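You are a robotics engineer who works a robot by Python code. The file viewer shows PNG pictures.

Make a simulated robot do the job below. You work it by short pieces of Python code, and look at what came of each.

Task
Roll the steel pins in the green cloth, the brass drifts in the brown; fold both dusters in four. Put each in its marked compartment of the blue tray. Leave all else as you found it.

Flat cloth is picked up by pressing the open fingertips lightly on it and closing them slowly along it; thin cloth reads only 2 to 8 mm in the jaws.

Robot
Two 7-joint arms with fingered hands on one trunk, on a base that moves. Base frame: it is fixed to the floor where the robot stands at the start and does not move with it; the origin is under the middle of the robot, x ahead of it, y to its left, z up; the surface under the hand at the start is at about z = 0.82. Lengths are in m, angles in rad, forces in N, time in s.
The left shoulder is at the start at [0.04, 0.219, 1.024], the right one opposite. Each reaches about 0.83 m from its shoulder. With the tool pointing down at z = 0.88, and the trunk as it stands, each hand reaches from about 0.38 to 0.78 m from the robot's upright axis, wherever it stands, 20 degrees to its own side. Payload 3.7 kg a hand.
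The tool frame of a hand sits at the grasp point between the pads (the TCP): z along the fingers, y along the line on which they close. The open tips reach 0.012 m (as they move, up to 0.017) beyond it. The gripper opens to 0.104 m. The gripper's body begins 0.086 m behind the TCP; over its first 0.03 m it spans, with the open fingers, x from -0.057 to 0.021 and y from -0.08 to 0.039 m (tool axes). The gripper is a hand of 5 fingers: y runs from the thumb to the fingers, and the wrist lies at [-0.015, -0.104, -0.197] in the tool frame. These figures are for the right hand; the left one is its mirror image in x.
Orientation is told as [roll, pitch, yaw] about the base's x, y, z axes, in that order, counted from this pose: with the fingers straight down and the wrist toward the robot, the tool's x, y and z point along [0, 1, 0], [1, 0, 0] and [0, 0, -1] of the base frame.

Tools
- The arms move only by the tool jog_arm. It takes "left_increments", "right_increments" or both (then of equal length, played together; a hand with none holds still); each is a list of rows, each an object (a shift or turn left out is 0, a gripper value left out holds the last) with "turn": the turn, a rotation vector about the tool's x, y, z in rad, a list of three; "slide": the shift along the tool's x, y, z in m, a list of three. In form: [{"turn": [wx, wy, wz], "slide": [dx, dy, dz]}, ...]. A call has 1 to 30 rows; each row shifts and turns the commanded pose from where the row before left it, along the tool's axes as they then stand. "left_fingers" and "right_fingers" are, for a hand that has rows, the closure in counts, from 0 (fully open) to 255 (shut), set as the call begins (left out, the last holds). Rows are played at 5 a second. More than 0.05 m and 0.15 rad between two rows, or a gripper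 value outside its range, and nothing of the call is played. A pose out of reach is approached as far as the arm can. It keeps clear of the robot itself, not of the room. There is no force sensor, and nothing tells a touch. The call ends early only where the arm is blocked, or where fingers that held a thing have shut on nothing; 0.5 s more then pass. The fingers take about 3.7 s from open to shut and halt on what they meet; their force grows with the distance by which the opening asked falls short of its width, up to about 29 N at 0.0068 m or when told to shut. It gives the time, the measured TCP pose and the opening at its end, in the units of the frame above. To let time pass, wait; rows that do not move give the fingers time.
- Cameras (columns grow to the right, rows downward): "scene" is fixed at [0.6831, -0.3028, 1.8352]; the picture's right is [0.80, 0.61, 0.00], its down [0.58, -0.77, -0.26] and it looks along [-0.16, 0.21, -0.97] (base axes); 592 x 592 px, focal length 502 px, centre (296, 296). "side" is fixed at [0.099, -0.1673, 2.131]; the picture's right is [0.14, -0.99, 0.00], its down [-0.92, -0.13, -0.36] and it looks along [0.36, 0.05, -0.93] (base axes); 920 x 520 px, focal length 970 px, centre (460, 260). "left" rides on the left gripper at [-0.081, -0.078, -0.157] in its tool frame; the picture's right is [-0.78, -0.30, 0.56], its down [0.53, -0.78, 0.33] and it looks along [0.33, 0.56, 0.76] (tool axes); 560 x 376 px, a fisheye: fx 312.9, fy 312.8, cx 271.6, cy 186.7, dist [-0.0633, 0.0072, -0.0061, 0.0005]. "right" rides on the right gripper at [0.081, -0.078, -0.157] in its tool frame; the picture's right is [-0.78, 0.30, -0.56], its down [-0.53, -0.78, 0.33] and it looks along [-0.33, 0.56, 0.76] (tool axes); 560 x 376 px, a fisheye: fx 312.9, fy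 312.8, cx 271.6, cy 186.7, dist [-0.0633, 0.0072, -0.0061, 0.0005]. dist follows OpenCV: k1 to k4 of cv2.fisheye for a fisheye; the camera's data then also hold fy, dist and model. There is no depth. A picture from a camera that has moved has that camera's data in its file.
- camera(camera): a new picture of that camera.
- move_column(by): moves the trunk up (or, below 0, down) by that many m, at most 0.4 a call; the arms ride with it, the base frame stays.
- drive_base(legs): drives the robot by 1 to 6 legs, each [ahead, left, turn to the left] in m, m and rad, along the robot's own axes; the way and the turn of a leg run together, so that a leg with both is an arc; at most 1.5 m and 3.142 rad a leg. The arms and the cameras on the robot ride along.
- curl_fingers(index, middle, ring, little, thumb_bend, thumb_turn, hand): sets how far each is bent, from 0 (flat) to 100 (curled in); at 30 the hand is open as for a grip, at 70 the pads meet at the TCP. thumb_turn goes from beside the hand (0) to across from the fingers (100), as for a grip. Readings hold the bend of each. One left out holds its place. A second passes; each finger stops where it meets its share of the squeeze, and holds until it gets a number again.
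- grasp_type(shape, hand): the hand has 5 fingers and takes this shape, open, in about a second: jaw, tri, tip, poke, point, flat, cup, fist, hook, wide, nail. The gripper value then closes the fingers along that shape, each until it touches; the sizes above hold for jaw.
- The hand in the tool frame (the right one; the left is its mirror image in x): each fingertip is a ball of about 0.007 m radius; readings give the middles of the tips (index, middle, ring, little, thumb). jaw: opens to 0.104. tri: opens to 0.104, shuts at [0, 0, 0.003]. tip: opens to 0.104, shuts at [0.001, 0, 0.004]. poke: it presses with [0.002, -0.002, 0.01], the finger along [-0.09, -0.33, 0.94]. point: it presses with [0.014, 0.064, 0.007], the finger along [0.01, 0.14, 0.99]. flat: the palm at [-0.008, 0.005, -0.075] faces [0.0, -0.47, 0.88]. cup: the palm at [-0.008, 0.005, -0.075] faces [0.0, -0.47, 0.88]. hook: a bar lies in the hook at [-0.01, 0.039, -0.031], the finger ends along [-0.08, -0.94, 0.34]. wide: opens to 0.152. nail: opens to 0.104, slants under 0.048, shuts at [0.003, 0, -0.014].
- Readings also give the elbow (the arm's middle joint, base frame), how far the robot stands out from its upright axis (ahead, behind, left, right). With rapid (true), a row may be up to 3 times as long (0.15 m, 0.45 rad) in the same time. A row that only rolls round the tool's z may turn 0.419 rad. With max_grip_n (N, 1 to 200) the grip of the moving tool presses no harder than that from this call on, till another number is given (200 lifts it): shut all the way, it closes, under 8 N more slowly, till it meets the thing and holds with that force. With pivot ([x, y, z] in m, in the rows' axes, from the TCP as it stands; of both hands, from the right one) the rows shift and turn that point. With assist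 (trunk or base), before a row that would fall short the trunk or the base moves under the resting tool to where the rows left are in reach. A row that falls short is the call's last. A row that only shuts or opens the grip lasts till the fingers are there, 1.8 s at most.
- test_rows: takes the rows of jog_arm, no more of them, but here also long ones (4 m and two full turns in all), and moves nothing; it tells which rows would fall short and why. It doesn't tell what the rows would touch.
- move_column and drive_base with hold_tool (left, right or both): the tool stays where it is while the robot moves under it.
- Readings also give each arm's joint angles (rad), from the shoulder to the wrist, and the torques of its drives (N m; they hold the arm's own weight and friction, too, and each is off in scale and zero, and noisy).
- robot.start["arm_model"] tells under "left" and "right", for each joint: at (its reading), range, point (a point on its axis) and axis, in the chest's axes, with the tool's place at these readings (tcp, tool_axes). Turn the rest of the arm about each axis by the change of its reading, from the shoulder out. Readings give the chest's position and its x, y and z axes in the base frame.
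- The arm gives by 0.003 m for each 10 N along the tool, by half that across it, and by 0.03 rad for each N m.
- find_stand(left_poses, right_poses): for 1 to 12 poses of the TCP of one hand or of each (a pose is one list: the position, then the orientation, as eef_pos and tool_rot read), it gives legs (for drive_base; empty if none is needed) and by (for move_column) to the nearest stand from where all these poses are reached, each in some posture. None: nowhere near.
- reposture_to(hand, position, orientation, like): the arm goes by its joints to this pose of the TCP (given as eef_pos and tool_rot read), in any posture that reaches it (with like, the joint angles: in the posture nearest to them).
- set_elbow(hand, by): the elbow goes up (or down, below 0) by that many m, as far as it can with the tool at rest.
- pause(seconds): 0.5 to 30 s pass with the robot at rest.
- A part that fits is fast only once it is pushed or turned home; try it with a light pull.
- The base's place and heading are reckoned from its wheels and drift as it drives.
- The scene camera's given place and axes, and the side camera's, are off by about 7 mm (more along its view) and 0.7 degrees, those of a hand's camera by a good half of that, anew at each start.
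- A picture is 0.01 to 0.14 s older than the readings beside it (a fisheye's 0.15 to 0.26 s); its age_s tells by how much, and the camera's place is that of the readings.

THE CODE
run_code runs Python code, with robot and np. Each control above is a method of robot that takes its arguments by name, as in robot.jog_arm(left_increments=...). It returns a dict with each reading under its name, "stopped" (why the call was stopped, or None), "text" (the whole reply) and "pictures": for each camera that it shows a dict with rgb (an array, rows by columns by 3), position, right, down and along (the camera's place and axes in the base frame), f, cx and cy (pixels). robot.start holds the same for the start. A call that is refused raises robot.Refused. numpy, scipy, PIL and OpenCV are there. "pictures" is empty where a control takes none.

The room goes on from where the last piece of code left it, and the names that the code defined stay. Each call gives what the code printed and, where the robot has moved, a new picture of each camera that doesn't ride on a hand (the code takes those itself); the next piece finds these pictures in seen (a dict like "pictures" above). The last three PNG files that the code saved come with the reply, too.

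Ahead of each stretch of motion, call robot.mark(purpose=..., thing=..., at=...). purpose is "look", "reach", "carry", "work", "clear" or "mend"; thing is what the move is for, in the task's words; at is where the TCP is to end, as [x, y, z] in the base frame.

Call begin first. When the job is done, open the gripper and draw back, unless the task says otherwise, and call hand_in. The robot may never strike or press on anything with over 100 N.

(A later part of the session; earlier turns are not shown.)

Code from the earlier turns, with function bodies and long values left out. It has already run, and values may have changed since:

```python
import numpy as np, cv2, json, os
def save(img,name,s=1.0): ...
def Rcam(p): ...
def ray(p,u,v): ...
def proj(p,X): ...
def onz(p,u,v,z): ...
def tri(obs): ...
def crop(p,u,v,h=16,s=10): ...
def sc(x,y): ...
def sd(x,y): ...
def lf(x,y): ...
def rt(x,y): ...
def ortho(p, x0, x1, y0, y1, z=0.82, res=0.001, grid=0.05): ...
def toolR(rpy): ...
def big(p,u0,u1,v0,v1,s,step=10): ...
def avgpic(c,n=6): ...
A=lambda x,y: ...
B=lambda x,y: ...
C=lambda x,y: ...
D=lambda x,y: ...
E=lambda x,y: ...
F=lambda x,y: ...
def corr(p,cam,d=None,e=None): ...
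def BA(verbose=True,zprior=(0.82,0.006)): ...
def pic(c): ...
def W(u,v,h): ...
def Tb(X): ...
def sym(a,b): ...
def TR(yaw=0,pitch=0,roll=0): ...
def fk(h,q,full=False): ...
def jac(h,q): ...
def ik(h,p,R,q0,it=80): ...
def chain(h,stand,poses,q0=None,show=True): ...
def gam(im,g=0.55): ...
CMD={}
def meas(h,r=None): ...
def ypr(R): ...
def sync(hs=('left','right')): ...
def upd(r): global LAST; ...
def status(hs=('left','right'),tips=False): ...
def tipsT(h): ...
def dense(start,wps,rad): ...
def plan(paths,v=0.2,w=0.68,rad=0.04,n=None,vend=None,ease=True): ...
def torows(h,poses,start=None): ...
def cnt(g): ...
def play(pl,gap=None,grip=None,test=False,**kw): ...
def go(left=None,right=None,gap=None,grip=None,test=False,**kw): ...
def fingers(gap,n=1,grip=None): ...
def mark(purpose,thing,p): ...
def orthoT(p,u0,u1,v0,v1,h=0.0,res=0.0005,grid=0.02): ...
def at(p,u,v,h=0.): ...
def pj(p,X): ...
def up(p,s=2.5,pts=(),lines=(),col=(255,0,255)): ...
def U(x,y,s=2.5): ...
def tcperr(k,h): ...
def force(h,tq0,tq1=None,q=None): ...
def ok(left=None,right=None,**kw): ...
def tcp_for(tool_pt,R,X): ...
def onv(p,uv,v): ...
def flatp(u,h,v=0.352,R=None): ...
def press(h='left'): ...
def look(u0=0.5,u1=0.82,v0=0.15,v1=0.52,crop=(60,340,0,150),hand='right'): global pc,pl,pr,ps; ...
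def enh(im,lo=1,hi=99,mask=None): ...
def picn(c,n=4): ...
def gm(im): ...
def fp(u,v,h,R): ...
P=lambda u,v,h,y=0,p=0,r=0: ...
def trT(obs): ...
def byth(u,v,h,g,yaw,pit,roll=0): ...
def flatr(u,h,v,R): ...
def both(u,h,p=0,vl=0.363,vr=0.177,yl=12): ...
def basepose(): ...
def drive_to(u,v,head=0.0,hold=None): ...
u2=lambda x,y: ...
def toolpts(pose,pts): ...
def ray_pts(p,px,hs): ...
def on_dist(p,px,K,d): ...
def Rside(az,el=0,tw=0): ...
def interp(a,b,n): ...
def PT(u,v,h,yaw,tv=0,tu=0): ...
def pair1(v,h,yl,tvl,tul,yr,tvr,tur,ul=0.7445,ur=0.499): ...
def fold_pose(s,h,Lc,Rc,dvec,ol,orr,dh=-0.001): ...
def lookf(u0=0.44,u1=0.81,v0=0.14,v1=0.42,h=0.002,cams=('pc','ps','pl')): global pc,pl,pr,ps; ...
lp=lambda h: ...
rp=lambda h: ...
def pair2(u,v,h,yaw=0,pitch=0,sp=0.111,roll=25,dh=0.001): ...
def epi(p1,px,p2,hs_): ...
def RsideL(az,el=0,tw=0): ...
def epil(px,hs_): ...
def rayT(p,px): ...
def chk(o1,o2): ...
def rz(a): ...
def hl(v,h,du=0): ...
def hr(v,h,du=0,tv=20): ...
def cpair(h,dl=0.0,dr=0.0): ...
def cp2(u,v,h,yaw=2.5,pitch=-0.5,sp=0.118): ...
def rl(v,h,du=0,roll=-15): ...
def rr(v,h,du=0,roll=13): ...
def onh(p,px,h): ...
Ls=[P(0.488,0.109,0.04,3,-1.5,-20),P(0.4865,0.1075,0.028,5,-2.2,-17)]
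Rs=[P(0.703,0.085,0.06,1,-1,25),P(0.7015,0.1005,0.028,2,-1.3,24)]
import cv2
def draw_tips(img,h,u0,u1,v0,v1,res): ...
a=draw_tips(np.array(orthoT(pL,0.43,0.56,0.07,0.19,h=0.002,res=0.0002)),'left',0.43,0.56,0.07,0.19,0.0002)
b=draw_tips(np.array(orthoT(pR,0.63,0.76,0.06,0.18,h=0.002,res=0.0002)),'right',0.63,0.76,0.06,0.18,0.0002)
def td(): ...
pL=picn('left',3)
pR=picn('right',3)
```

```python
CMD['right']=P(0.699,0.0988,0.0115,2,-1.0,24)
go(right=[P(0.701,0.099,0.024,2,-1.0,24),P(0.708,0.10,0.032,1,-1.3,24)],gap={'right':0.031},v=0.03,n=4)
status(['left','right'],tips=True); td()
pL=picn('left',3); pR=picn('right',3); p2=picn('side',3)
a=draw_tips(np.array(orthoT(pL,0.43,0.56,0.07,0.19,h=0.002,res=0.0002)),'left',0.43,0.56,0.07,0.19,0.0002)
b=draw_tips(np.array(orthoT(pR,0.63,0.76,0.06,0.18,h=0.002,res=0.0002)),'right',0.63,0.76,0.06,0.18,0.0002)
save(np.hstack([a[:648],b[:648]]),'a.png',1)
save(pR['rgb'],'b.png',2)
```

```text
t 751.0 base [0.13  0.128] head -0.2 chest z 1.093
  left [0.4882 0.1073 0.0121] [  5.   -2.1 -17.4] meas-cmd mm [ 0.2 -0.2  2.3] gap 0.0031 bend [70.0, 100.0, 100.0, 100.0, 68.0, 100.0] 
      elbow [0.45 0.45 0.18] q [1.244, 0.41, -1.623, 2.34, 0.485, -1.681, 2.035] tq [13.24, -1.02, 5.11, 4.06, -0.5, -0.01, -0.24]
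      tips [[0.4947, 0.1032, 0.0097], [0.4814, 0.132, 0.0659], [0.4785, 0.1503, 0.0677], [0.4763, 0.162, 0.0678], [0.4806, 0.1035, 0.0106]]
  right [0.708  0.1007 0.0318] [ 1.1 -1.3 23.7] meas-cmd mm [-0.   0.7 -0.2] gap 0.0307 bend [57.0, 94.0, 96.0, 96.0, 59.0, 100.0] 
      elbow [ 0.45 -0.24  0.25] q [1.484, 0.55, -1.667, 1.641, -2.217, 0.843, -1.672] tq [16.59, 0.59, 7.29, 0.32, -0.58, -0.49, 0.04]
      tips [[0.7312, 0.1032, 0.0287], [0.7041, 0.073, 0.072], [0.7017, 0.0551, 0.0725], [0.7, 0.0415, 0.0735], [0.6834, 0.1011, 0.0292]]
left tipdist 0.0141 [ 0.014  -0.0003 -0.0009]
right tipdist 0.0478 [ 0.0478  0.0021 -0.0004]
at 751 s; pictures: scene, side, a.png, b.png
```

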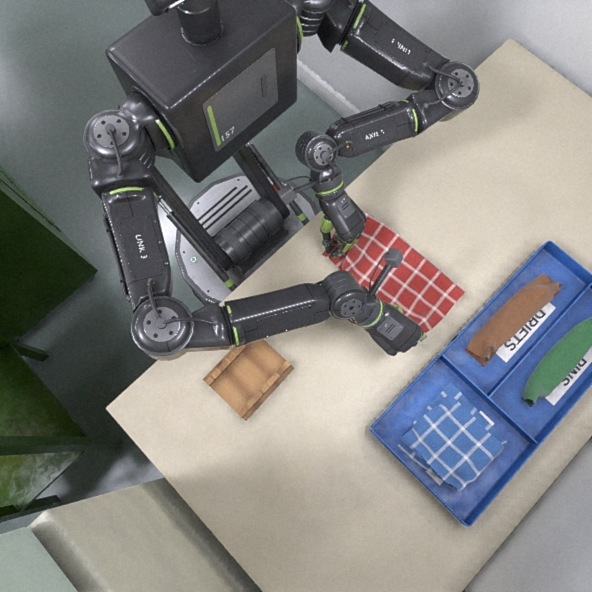

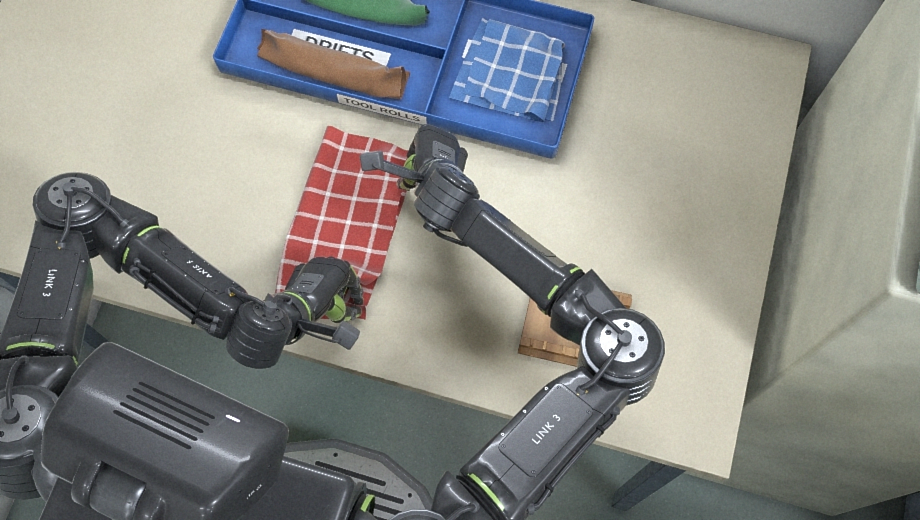

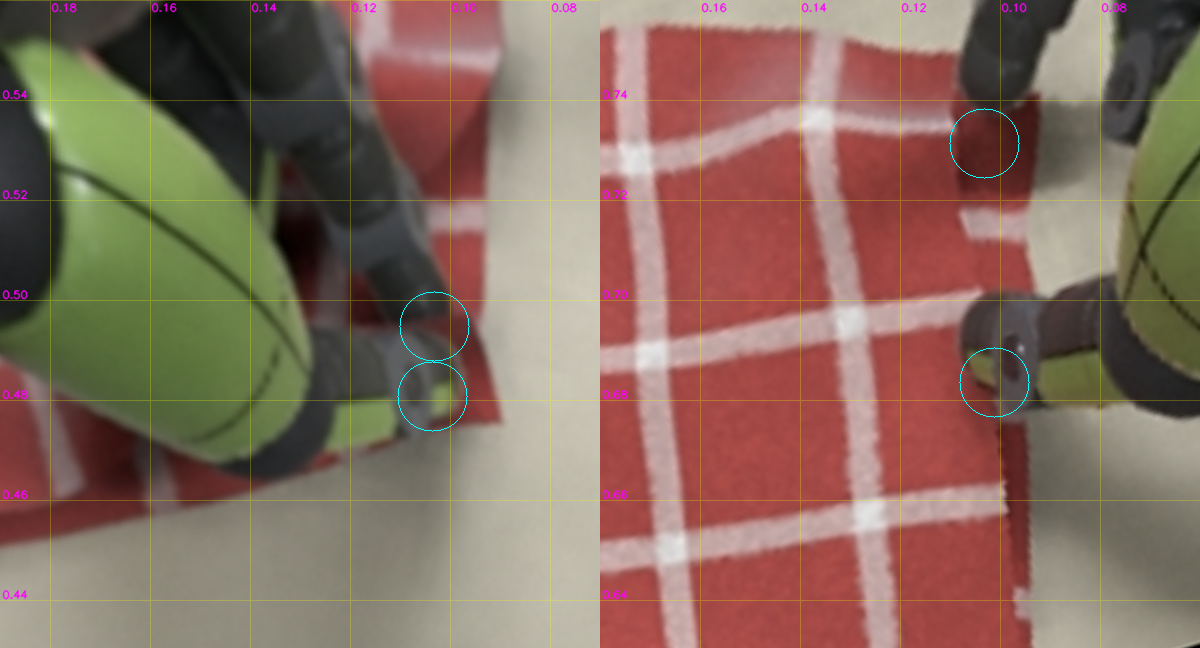

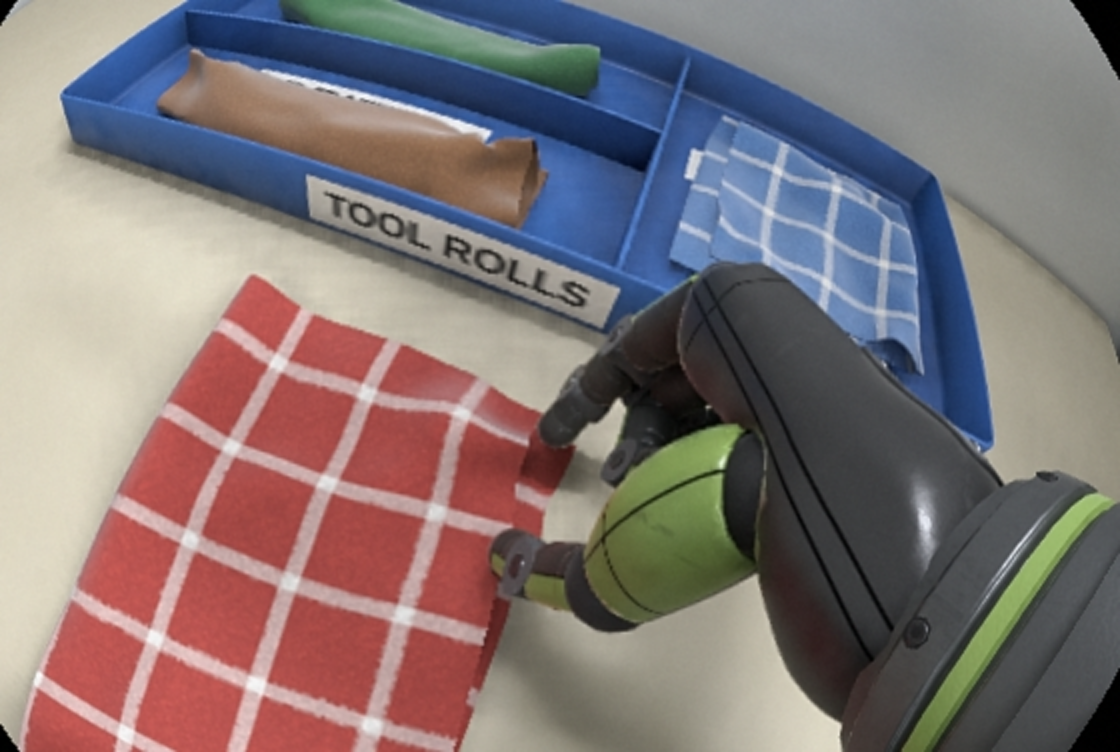

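```python
mark('mend','red duster (far hem corner)',(0.7095,0.099,0.0122))
go(right=[P(0.7095,0.0988,0.022,3,-0.4,24),P(0.7095,0.0988,0.0122,3,-0.4,24)],gap={'right':0.036},v=0.03)
status(['right'],tips=True)
fingers({'right':0.02},n=4,grip=6)
status(['right'],tips=True)
pR=picn('right',3)
save(big(pR,180,360,160,340,5,10),'b.png',1)
```

```text
t 752.3 base [0.13  0.128] head -0.2 chest z 1.093
  right [0.71   0.0992 0.0163] [ 3.  -0.2 24.2] meas-cmd mm [0.5 0.4 4.1] gap 0.035 bend [56.0, 93.0, 95.0, 96.0, 56.0, 100.0] 
      elbow [ 0.45 -0.24  0.24] q [1.459, 0.546, -1.677, 1.59, -2.168, 0.782, -1.751] tq [13.93, -0.31, 5.07, -0.26, -0.23, -0.14, -0.14]
      tips [[0.7348, 0.1024, 0.0123], [0.7079, 0.0716, 0.0555], [0.7059, 0.0536, 0.0565], [0.7049, 0.0395, 0.0577], [0.6845, 0.099, 0.0127]]
t 754.0 base [0.13  0.128] head -0.2 chest z 1.093
  right [0.7096 0.0997 0.0146] [ 3.  -0.3 24.2] meas-cmd mm [0.1 0.9 2.4] gap 0.0144 bend [69.0, 98.0, 100.0, 100.0, 65.0, 100.0] 
      elbow [ 0.45 -0.24  0.24] q [1.456, 0.546, -1.677, 1.593, -2.176, 0.782, -1.744] tq [14.68, 1.05, 5.73, 0.11, -0.32, -0.09, -0.09]
      tips [[0.7193, 0.1021, 0.0126], [0.7079, 0.0694, 0.0617], [0.7061, 0.0512, 0.0608], [0.7054, 0.0388, 0.062], [0.6995, 0.1006, 0.013]]
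at 754 s; pictures: scene, side, b.png
```

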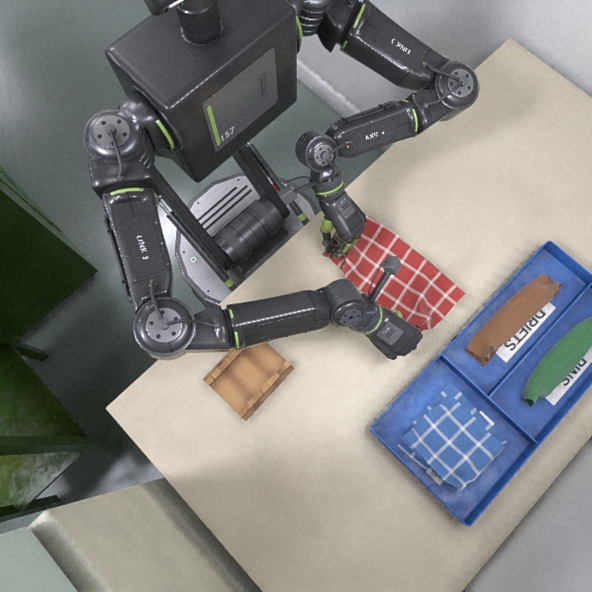

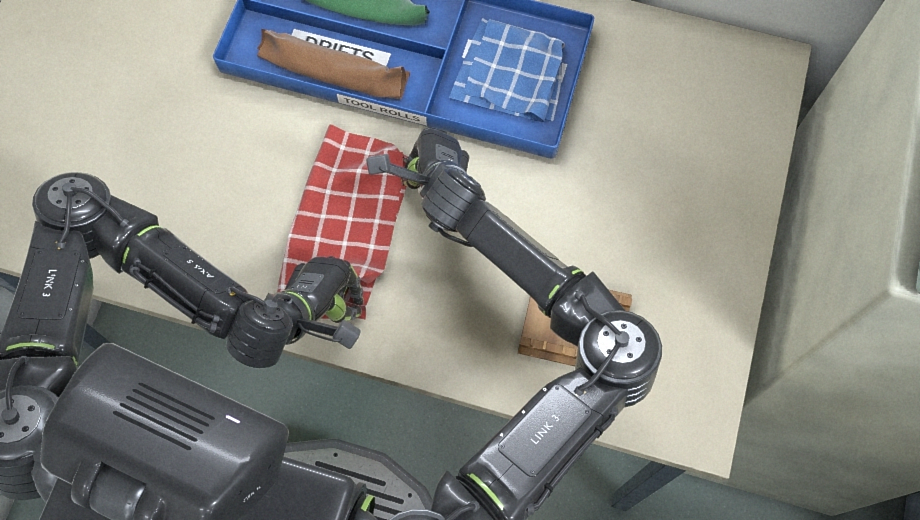

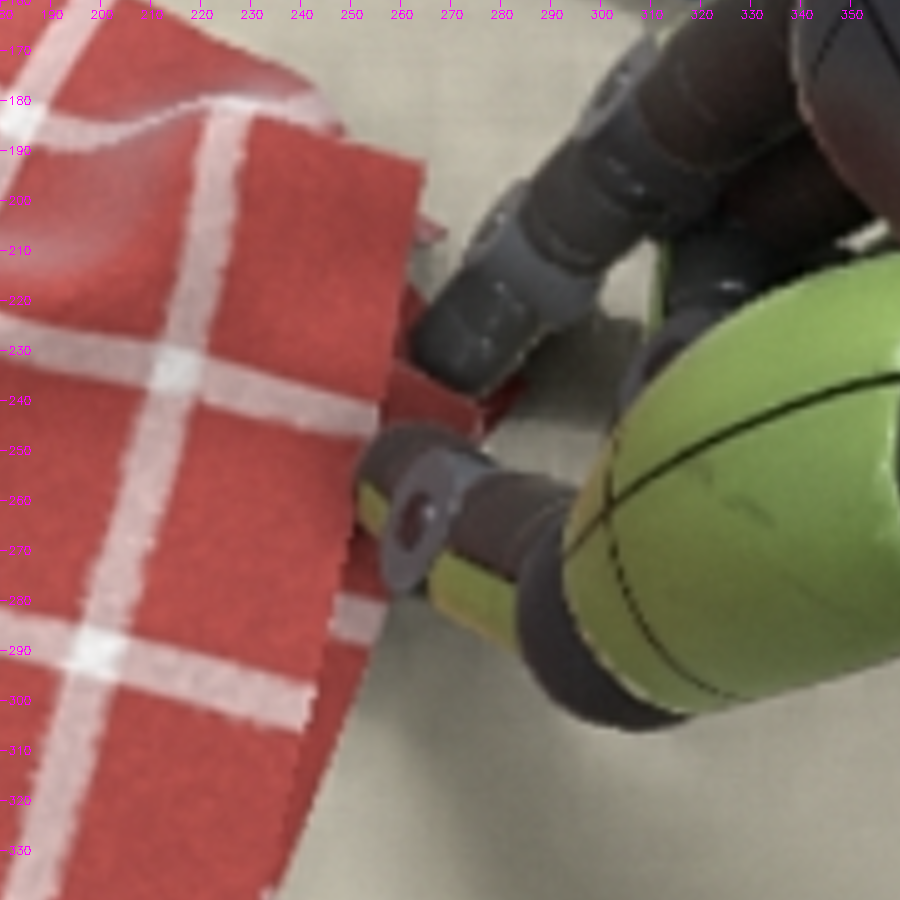

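```python
fingers({'right':0.002},n=3,grip=6)
fingers({'right':0.0},n=2,grip=10)
td()
mark('mend','red duster (lift by the hem corners)',(0.6,0.1,0.05))
go(left=[P(0.488,0.1075,0.022,4,-2.0,-17),P(0.488,0.106,0.045,2,-2.0,-17)],right=[P(0.7095,0.0995,0.025,2,-0.6,24),P(0.709,0.101,0.047,1,-1,22)],v=0.04)
status(['left','right'],tips=False); td()
pL=picn('left',3); pR=picn('right',3)
save(pL['rgb'],'a.png',2)
save(pR['rgb'],'b.png',2)
```

```text
left tipdist 0.0141 [ 0.014  -0.0003 -0.001 ]
right tipdist 0.0143 [ 0.0142  0.0015 -0.0002]
t 757.4 base [0.13  0.128] head -0.2 chest z 1.093
  left [0.4877 0.1063 0.0453] [  2.3  -2.  -16.8] meas-cmd mm [-0.3  0.3  0.3] gap 0.0029 bend [70.0, 100.0, 100.0, 100.0, 68.0, 100.0] 
      elbow [0.46 0.45 0.19] q [1.304, 0.41, -1.534, 2.368, 0.607, -1.7, 1.974] tq [16.09, -1.99, 6.08, 3.99, -0.88, 0.26, -0.08]
  right [0.7094 0.1016 0.0468] [ 1.1 -0.9 22.1] meas-cmd mm [ 0.4  0.6 -0.2] gap 0.0041 bend [70.0, 99.0, 100.0, 100.0, 69.0, 100.0] 
      elbow [ 0.45 -0.24  0.26] q [1.52, 0.536, -1.658, 1.635, -2.168, 0.89, -1.703] tq [17.12, 0.03, 7.64, -0.37, -0.5, -0.5, -0.04]
left tipdist 0.0141 [ 0.014  -0.0009 -0.0009]
right tipdist 0.0155 [0.0155 0.0011 0.    ]
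at 757 s; pictures: scene, side, a.png, b.png
```

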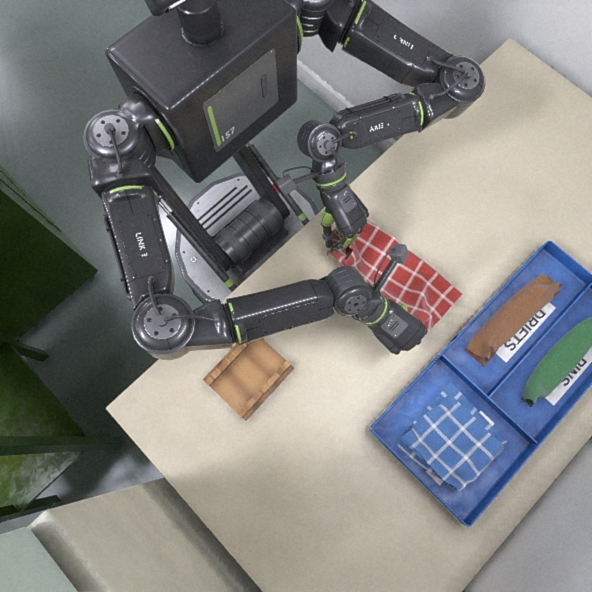

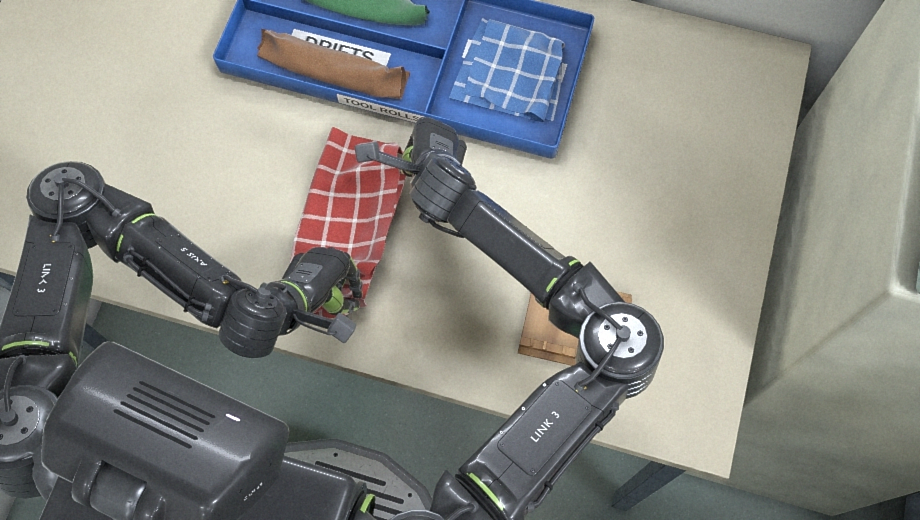

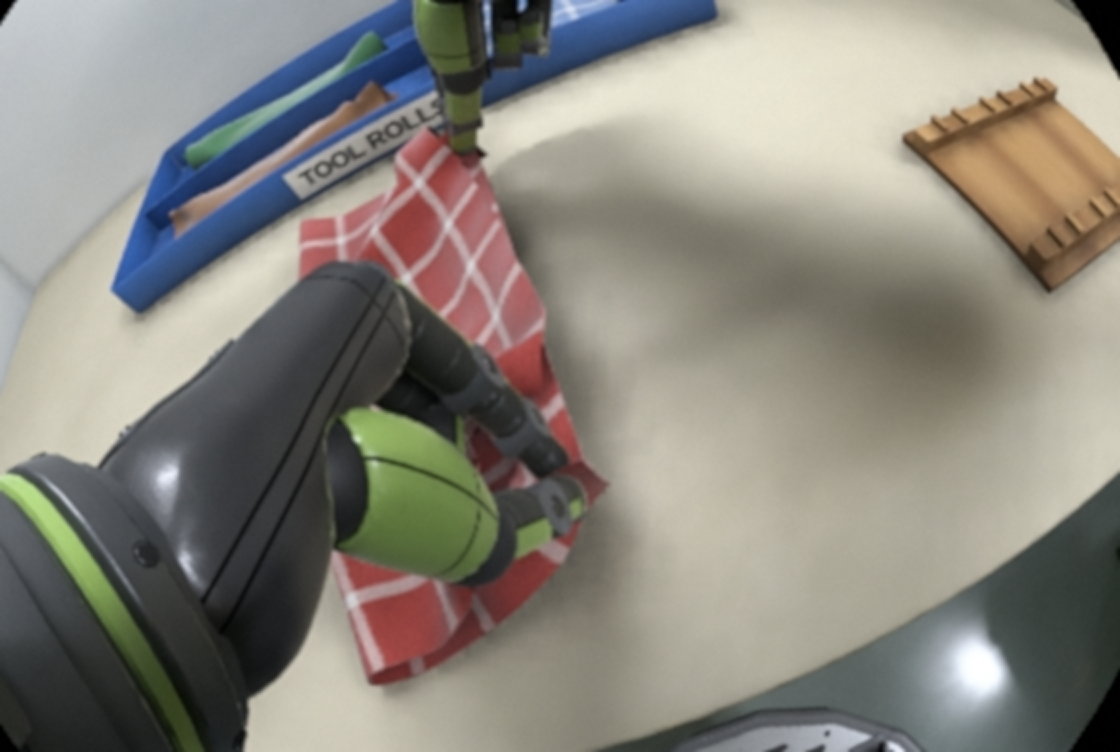

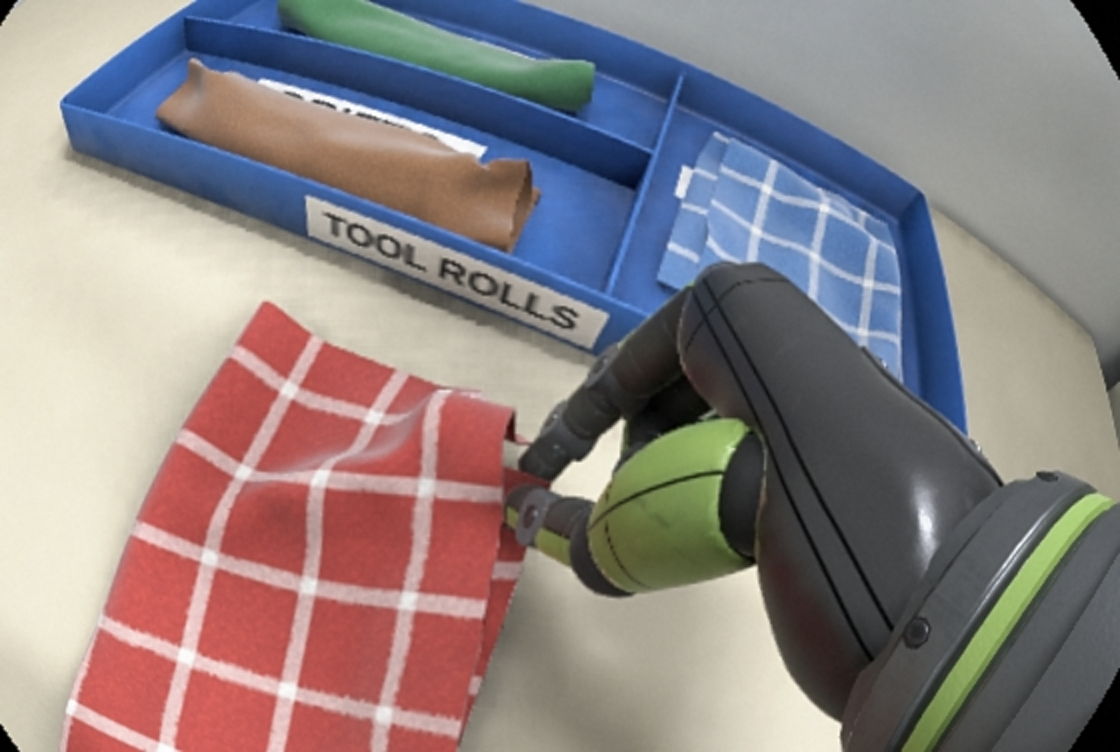

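```python
ULr,URr=0.492,0.710
pp=[(0.10,0.09),(0.098,0.15),(0.095,0.21),(0.093,0.26),(0.093,0.305)]
Ls=[P(ULr,v+0.003,h,0,-2,r) for (v,h),r in zip(pp,(-16,-15,-14,-13,-12))]
Rs=[P(URr,v-0.003,h+0.002,0,-2,r) for (v,h),r in zip(pp,(21,20,19,18,17))]
print(ok(left=Ls,right=Rs))
pw=[(0.12,0.275),(0.15,0.25),(0.19,0.21),(0.24,0.16),(0.28,0.12),(0.295,0.105)]
Lw=[P(ULr,v+0.003,h,0,-2,-12) for v,h in pw]; Rw=[P(URr,v-0.003,h+0.002,0,-2,15) for v,h in pw]
for hd,ps_ in (('left',Ls+Lw),('right',Rs+Rw)):
    print(chain(hd,(0.13,0.128,1.093,-0.2),ps_))
```

```text
(True, 'every row is in reach')
   left [0.492 0.103 0.09 ] err 0.000 margin 0.17 [ 1.65  0.39 -1.65  2.34  0.87 -1.53  2.08] elbow [0.47 0.45 0.3 ]
   left [0.492 0.101 0.15 ] err 0.000 margin 0.21 [ 1.92  0.38 -1.64  2.3   1.13 -1.45  2.08] elbow [0.45 0.45 0.38]
   left [0.492 0.098 0.21 ] err 0.000 margin 0.29 [ 2.12  0.38 -1.6   2.22  1.36 -1.4   1.99] elbow [0.43 0.45 0.43]
   left [0.492 0.096 0.26 ] err 0.000 margin 0.40 [ 2.23  0.38 -1.56  2.12  1.52 -1.41  1.88] elbow [0.41 0.45 0.46]
   left [0.492 0.096 0.305] err 0.000 margin 0.51 [ 2.31  0.37 -1.52  2.01  1.63 -1.45  1.77] elbow [0.39 0.44 0.48]
   left [0.492 0.123 0.275] err 0.000 margin 0.38 [ 2.27  0.46 -1.54  2.14  1.57 -1.43  1.8 ] elbow [0.39 0.47 0.46]
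   left [0.492 0.153 0.25 ] err 0.000 margin 0.27 [ 2.22  0.57 -1.57  2.24  1.51 -1.42  1.81] elbow [0.39 0.5  0.44]
   left [0.492 0.193 0.21 ] err 0.000 margin 0.13 [ 2.12  0.72 -1.6   2.38  1.39 -1.4   1.79] elbow [0.38 0.54 0.4 ]
   left [0.492 0.243 0.16 ] err 0.000 margin 0.01 [ 1.94  0.94 -1.61  2.51  1.21 -1.38  1.71] elbow [0.36 0.59 0.35]
   left [0.492 0.283 0.12 ] err 0.032 margin 0.00 [ 1.72  1.13 -1.57  2.51  1.06 -1.34  1.58] elbow [0.32 0.63 0.3 ]
   left [0.492 0.298 0.105] err 0.037 margin 0.00 [ 1.6   1.2  -1.51  2.51  1.   -1.31  1.51] elbow [0.3  0.64 0.28]
[(np.float64(1.1838732513311064e-16), np.float64(0.17354077688499725)), (np.float64(2.342363522204262e-16), np.float64(0.20911926418625582)), (np.float64(1.8801192624312554e-16), np.float64(0.29337556470279047)), (np.float64(2.0831941217798782e-16), np.float64(0.39505437654934017)), (np.float64(3.7857050501633974e-16), np.float64(0.5050741789277442)), (np.float64(2.626694522223015e-16), np.float64(0.37819396048613063)), (np.float64(2.976107840905632e-16), np.float64(0.2686541754151017)), (np.float64(2.082509916702225e-16), np.float64(0.13113495878525505)), (np.float64(2.8506724720200466e-16), np.float64(0.005596811745922192)), (np.float64(0.03182942176919096), np.float64(0.0)), (np.float64(0.03686507382035448), np.float64(0.0))]
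   right [0.71  0.097 0.092] err 0.000 margin 0.77 [ 1.61  0.55 -1.65  1.65 -2.09  0.95 -1.73] elbow [ 0.45 -0.24  0.28]
   right [0.71  0.095 0.152] err 0.000 margin 0.88 [ 1.73  0.54 -1.62  1.63 -1.95  1.03 -1.8 ] elbow [ 0.45 -0.24  0.32]
   right [0.71  0.092 0.212] err 0.000 margin 0.90 [ 1.84  0.52 -1.59  1.58 -1.82  1.11 -1.88] elbow [ 0.44 -0.23  0.35]
   right [0.71  0.09  0.262] err 0.000 margin 0.82 [ 1.94  0.49 -1.56  1.5  -1.72  1.18 -1.96] elbow [ 0.44 -0.22  0.38]
   right [0.71  0.09  0.307] err 0.000 margin 0.76 [ 2.02  0.44 -1.55  1.4  -1.64  1.25 -2.03] elbow [ 0.43 -0.21  0.4 ]
   right [0.71  0.117 0.277] err 0.000 margin 0.78 [ 1.99  0.38 -1.59  1.41 -1.7   1.23 -1.96] elbow [ 0.44 -0.19  0.4 ]
   right [0.71  0.147 0.252] err 0.000 margin 0.71 [ 1.96  0.31 -1.62  1.41 -1.75  1.2  -1.88] elbow [ 0.45 -0.17  0.39]
   right [0.71  0.187 0.212] err 0.000 margin 0.62 [ 1.9   0.21 -1.65  1.38 -1.82  1.16 -1.79] elbow [ 0.47 -0.14  0.37]
   right [0.71  0.237 0.162] err 0.000 margin 0.48 [ 1.82  0.08 -1.7   1.3  -1.91  1.11 -1.7 ] elbow [ 0.48 -0.1   0.35]
   right [0.71  0.277 0.122] err 0.000 margin 0.35 [ 1.74 -0.05 -1.72  1.19 -1.98  1.08 -1.65] elbow [ 0.48 -0.06  0.33]
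   right [0.71  0.292 0.107] err 0.000 margin 0.30 [ 1.71 -0.1  -1.73  1.14 -2.    1.07 -1.65] elbow [ 0.48 -0.04  0.31]
[(np.float64(3.5489886734362555e-16), np.float64(0.7687388290038504)), (np.float64(2.0821579358193267e-16), np.float64(0.8800455591265626)), (np.float64(2.1525363498707376e-16), np.float64(0.8952142113850499)), (np.float64(4.67498225026728e-16), np.float64(0.822511993732884)), (np.float64(1.2053855811559357e-16), np.float64(0.7562124939292558)), (np.float64(1.3988630296798001e-16), np.float64(0.7785505988872592)), (np.float64(2.5766576192017444e-16), np.float64(0.7128825448433285)), (np.float64(2.3645464781409e-16), np.float64(0.6159467379656112)), (np.float64(2.661947221695462e-16), np.float64(0.47674831901439824)), (np.float64(2.855992797188342e-16), np.float64(0.3526649538763734)), (np.float64(2.6162477272223486e-16), np.float64(0.30311401089205314))]
at 757 s; pictures: scene, side
```

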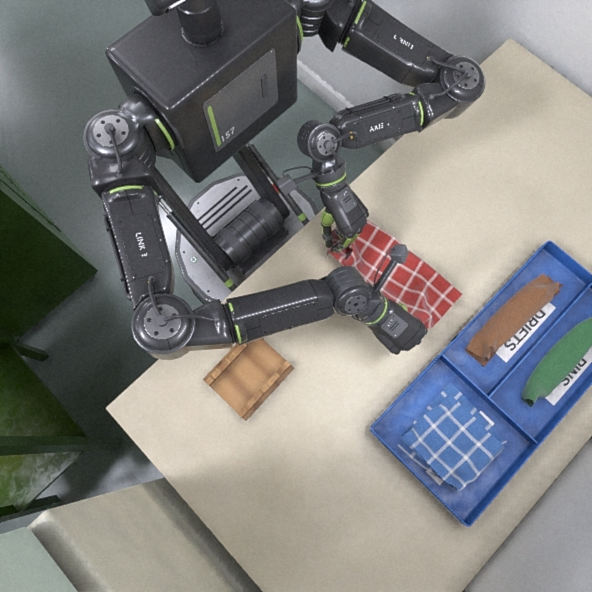

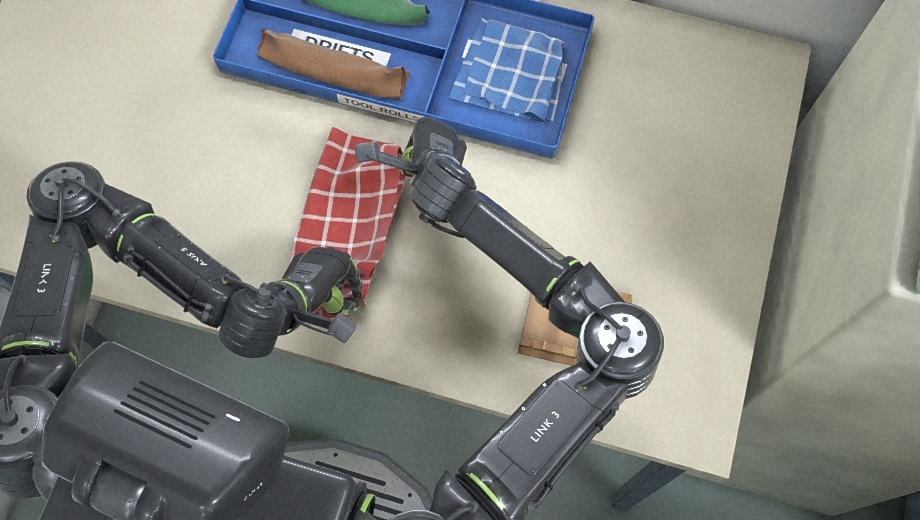

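```python
ULr,URr=0.502,0.720
pp=[(0.092,0.09),(0.075,0.15),(0.055,0.21),(0.035,0.26),(0.025,0.305)]
us=[-0.010,-0.007,-0.004,-0.001,0]
Ls=[P(ULr+du,v+0.003,h,0,-2,r) for (v,h),r,du in zip(pp,(-16,-15,-14,-13,-12),us)]
Rs=[P(URr+du,v-0.003,h+0.002,0,-2,r) for (v,h),r,du in zip(pp,(21,20,19,18,17),us)]
g,t=ok(left=Ls,right=Rs); print(g,t)
pw=[(0.05,0.275),(0.08,0.25),(0.12,0.21),(0.17,0.16),(0.21,0.12),(0.225,0.105)]
Lw=[P(ULr,v+0.003,h,0,-2,-12) for v,h in pw]; Rw=[P(URr,v-0.003,h+0.002,0,-2,15) for v,h in pw]
_=chain('left',(0.13,0.128,1.093,-0.2),Ls[-1:]+Lw)
if g:
    mark('mend','red duster (hang it straight)',(0.61,0.025,0.305))
    go(left=Ls,right=Rs,v=0.10)
    robot.pause(seconds=0.7)
    status(['left','right']); td()
    pL=picn('left',2); pR=picn('right',2)
    save(pL['rgb'],'a.png',2); save(pR['rgb'],'b.png',2)
```

```text
True every row is in reach
   left [0.502 0.028 0.305] err 0.000 margin 0.54 [ 2.28  0.15 -1.51  1.81  1.59 -1.46  1.79] elbow [0.41 0.38 0.48]
   left [0.502 0.053 0.275] err 0.000 margin 0.57 [ 2.26  0.23 -1.56  1.95  1.55 -1.42  1.85] elbow [0.41 0.4  0.47]
   left [0.502 0.083 0.25 ] err 0.000 margin 0.44 [ 2.22  0.33 -1.59  2.07  1.49 -1.4   1.88] elbow [0.41 0.43 0.46]
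   left [0.502 0.123 0.21 ] err 0.000 margin 0.28 [ 2.13  0.45 -1.63  2.23  1.37 -1.39  1.91] elbow [0.42 0.47 0.43]
   left [0.502 0.173 0.16 ] err 0.000 margin 0.12 [ 1.98  0.63 -1.66  2.39  1.19 -1.4   1.9 ] elbow [0.42 0.52 0.38]
   left [0.502 0.213 0.12 ] err 0.000 margin 0.04 [ 1.8   0.8  -1.66  2.48  1.02 -1.41  1.82] elbow [0.4  0.56 0.33]
   left [0.502 0.228 0.105] err 0.000 margin 0.01 [ 1.7   0.87 -1.63  2.5   0.96 -1.41  1.77] elbow [0.39 0.58 0.3 ]
t 760.9 base [0.13  0.128] head -0.2 chest z 1.093
  left [0.5014 0.0276 0.3053] [  0.   -2.  -11.8] meas-cmd mm [-0.6 -0.4  0.3] gap 0.0029 bend [70.0, 100.0, 100.0, 100.0, 68.0, 100.0] 
      elbow [0.44 0.37 0.44] q [2.093, 0.133, -1.304, 1.834, 1.449, -1.686, 1.787] tq [15.45, 1.25, 5.7, 0.7, -1.03, 0.23, -0.07]
  right [0.7195 0.0219 0.3065] [-0.3 -1.9 17.2] meas-cmd mm [-0.5 -0.1 -0.5] gap 0.0038 bend [70.0, 99.0, 100.0, 100.0, 69.0, 100.0] 
      elbow [ 0.43 -0.25  0.38] q [1.957, 0.586, -1.457, 1.429, -1.662, 1.297, -2.143] tq [16.29, -0.16, 6.62, -1.49, -0.53, -0.81, 0.07]
left tipdist 0.0141 [ 0.0139 -0.0013 -0.0011]
right tipdist 0.0155 [0.0155 0.0007 0.0002]
at 762 s; pictures: scene, side, a.png, b.png
```

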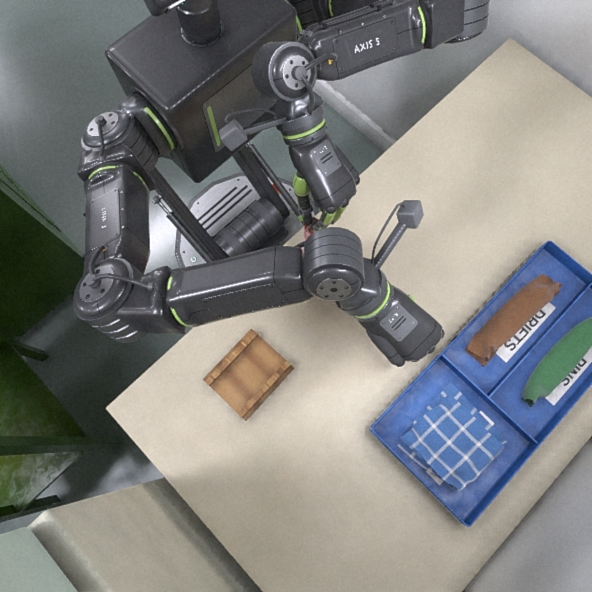

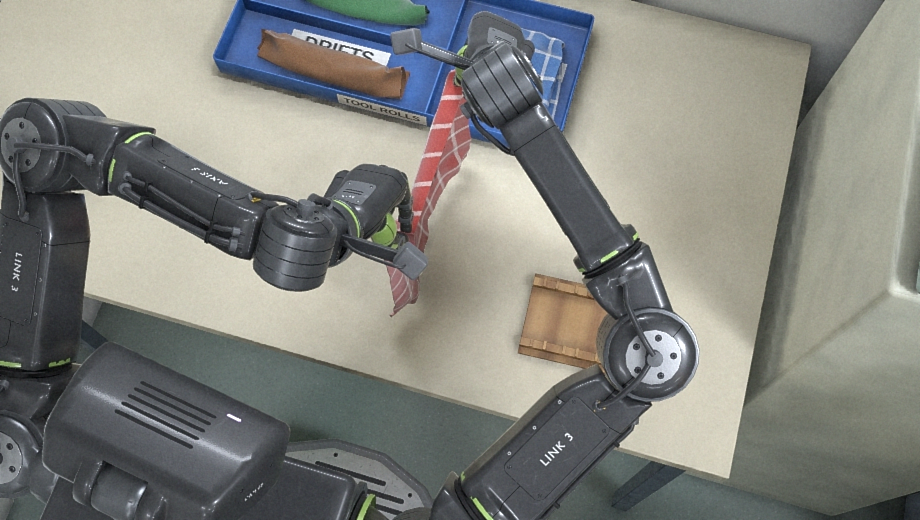

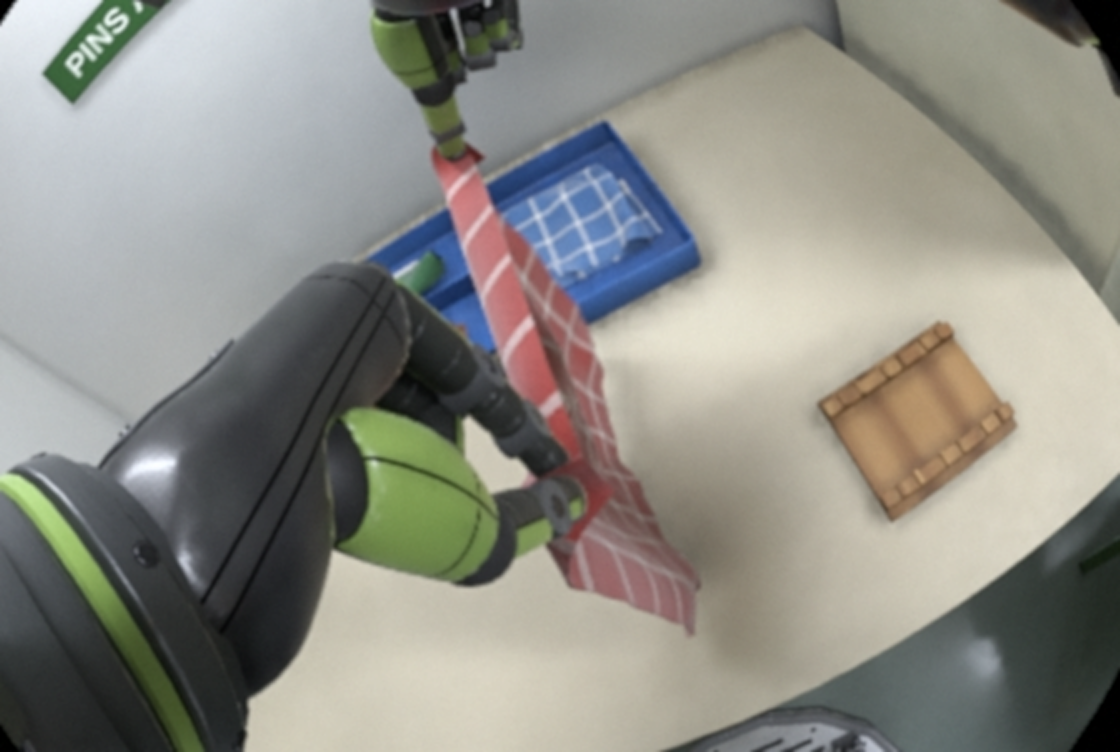

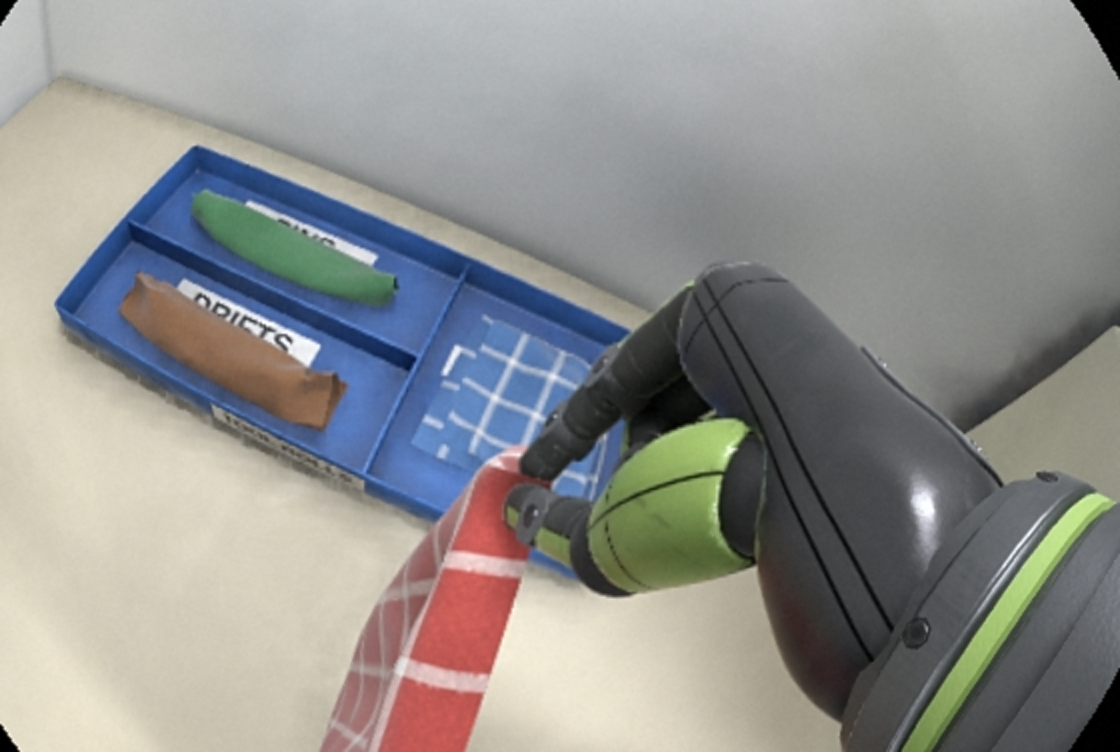

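```python
print(chk((pL,(345,316)),(pic('side'),(392,316))))
pw=[(0.032,0.288),(0.06,0.268),(0.095,0.24),(0.135,0.2),(0.175,0.16),(0.207,0.128),(0.218,0.115)]
Lw=[P(ULr+0.001*i,v+0.002,h,0,-2,-12) for i,(v,h) in enumerate(pw)]; Rw=[P(URr+0.001*i,v-0.002,h+0.002,0,-2,16) for i,(v,h) in enumerate(pw)]
g,t=ok(left=Lw,right=Rw); print(g,t)
if g:
    mark('work','red duster (first fold: lay the lower half)',(0.617,0.218,0.115))
    go(left=Lw,right=Rw,v=0.09)
    status(['left','right']); td()
    p1=picn('scene',2); p2=picn('side',2); pL=picn('left',2); pR=picn('right',2)
    save(np.hstack([orthoT(p1,0.42,0.8,-0.02,0.28,h=0.002,res=0.0006),orthoT(p2,0.42,0.8,-0.02,0.28,h=0.002,res=0.0006)]),'c.png',1)
    save(pL['rgb'],'a.png',2); save(pR['rgb'],'b.png',2)
```

```text
[0.4773 0.0415 0.053 ] res [-2.5  0.6] [2.2 1.3]
[0.4773 0.0415 0.053 ]
True every row is in reach
t 768.2 base [0.13  0.128] head -0.2 chest z 1.093
  left [0.508  0.2198 0.1151] [  0.   -2.  -12.1] meas-cmd mm [ 0.  -0.2  0.1] gap 0.0029 bend [70.0, 100.0, 100.0, 100.0, 68.0, 100.0] 
      elbow [0.39 0.57 0.3 ] q [1.681, 0.845, -1.552, 2.482, 0.995, -1.45, 1.749] tq [14.7, -2.49, 6.49, 2.66, -0.91, 0.3, -0.12]
  right [0.7264 0.2167 0.1171] [-0.3 -2.1 15.8] meas-cmd mm [0.4 0.7 0.1] gap 0.0038 bend [70.0, 99.0, 100.0, 100.0, 69.0, 100.0] 
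      elbow [ 0.49 -0.12  0.31] q [1.698, 0.131, -1.67, 1.332, -2.039, 1.08, -1.688] tq [18.54, 1.45, 7.11, -1.06, -0.59, -0.36, 0.03]
left tipdist 0.0141 [ 0.0139 -0.0013 -0.0011]
right tipdist 0.0155 [0.0155 0.0007 0.0003]
at 768 s; pictures: scene, side, c.png, a.png, b.png
```

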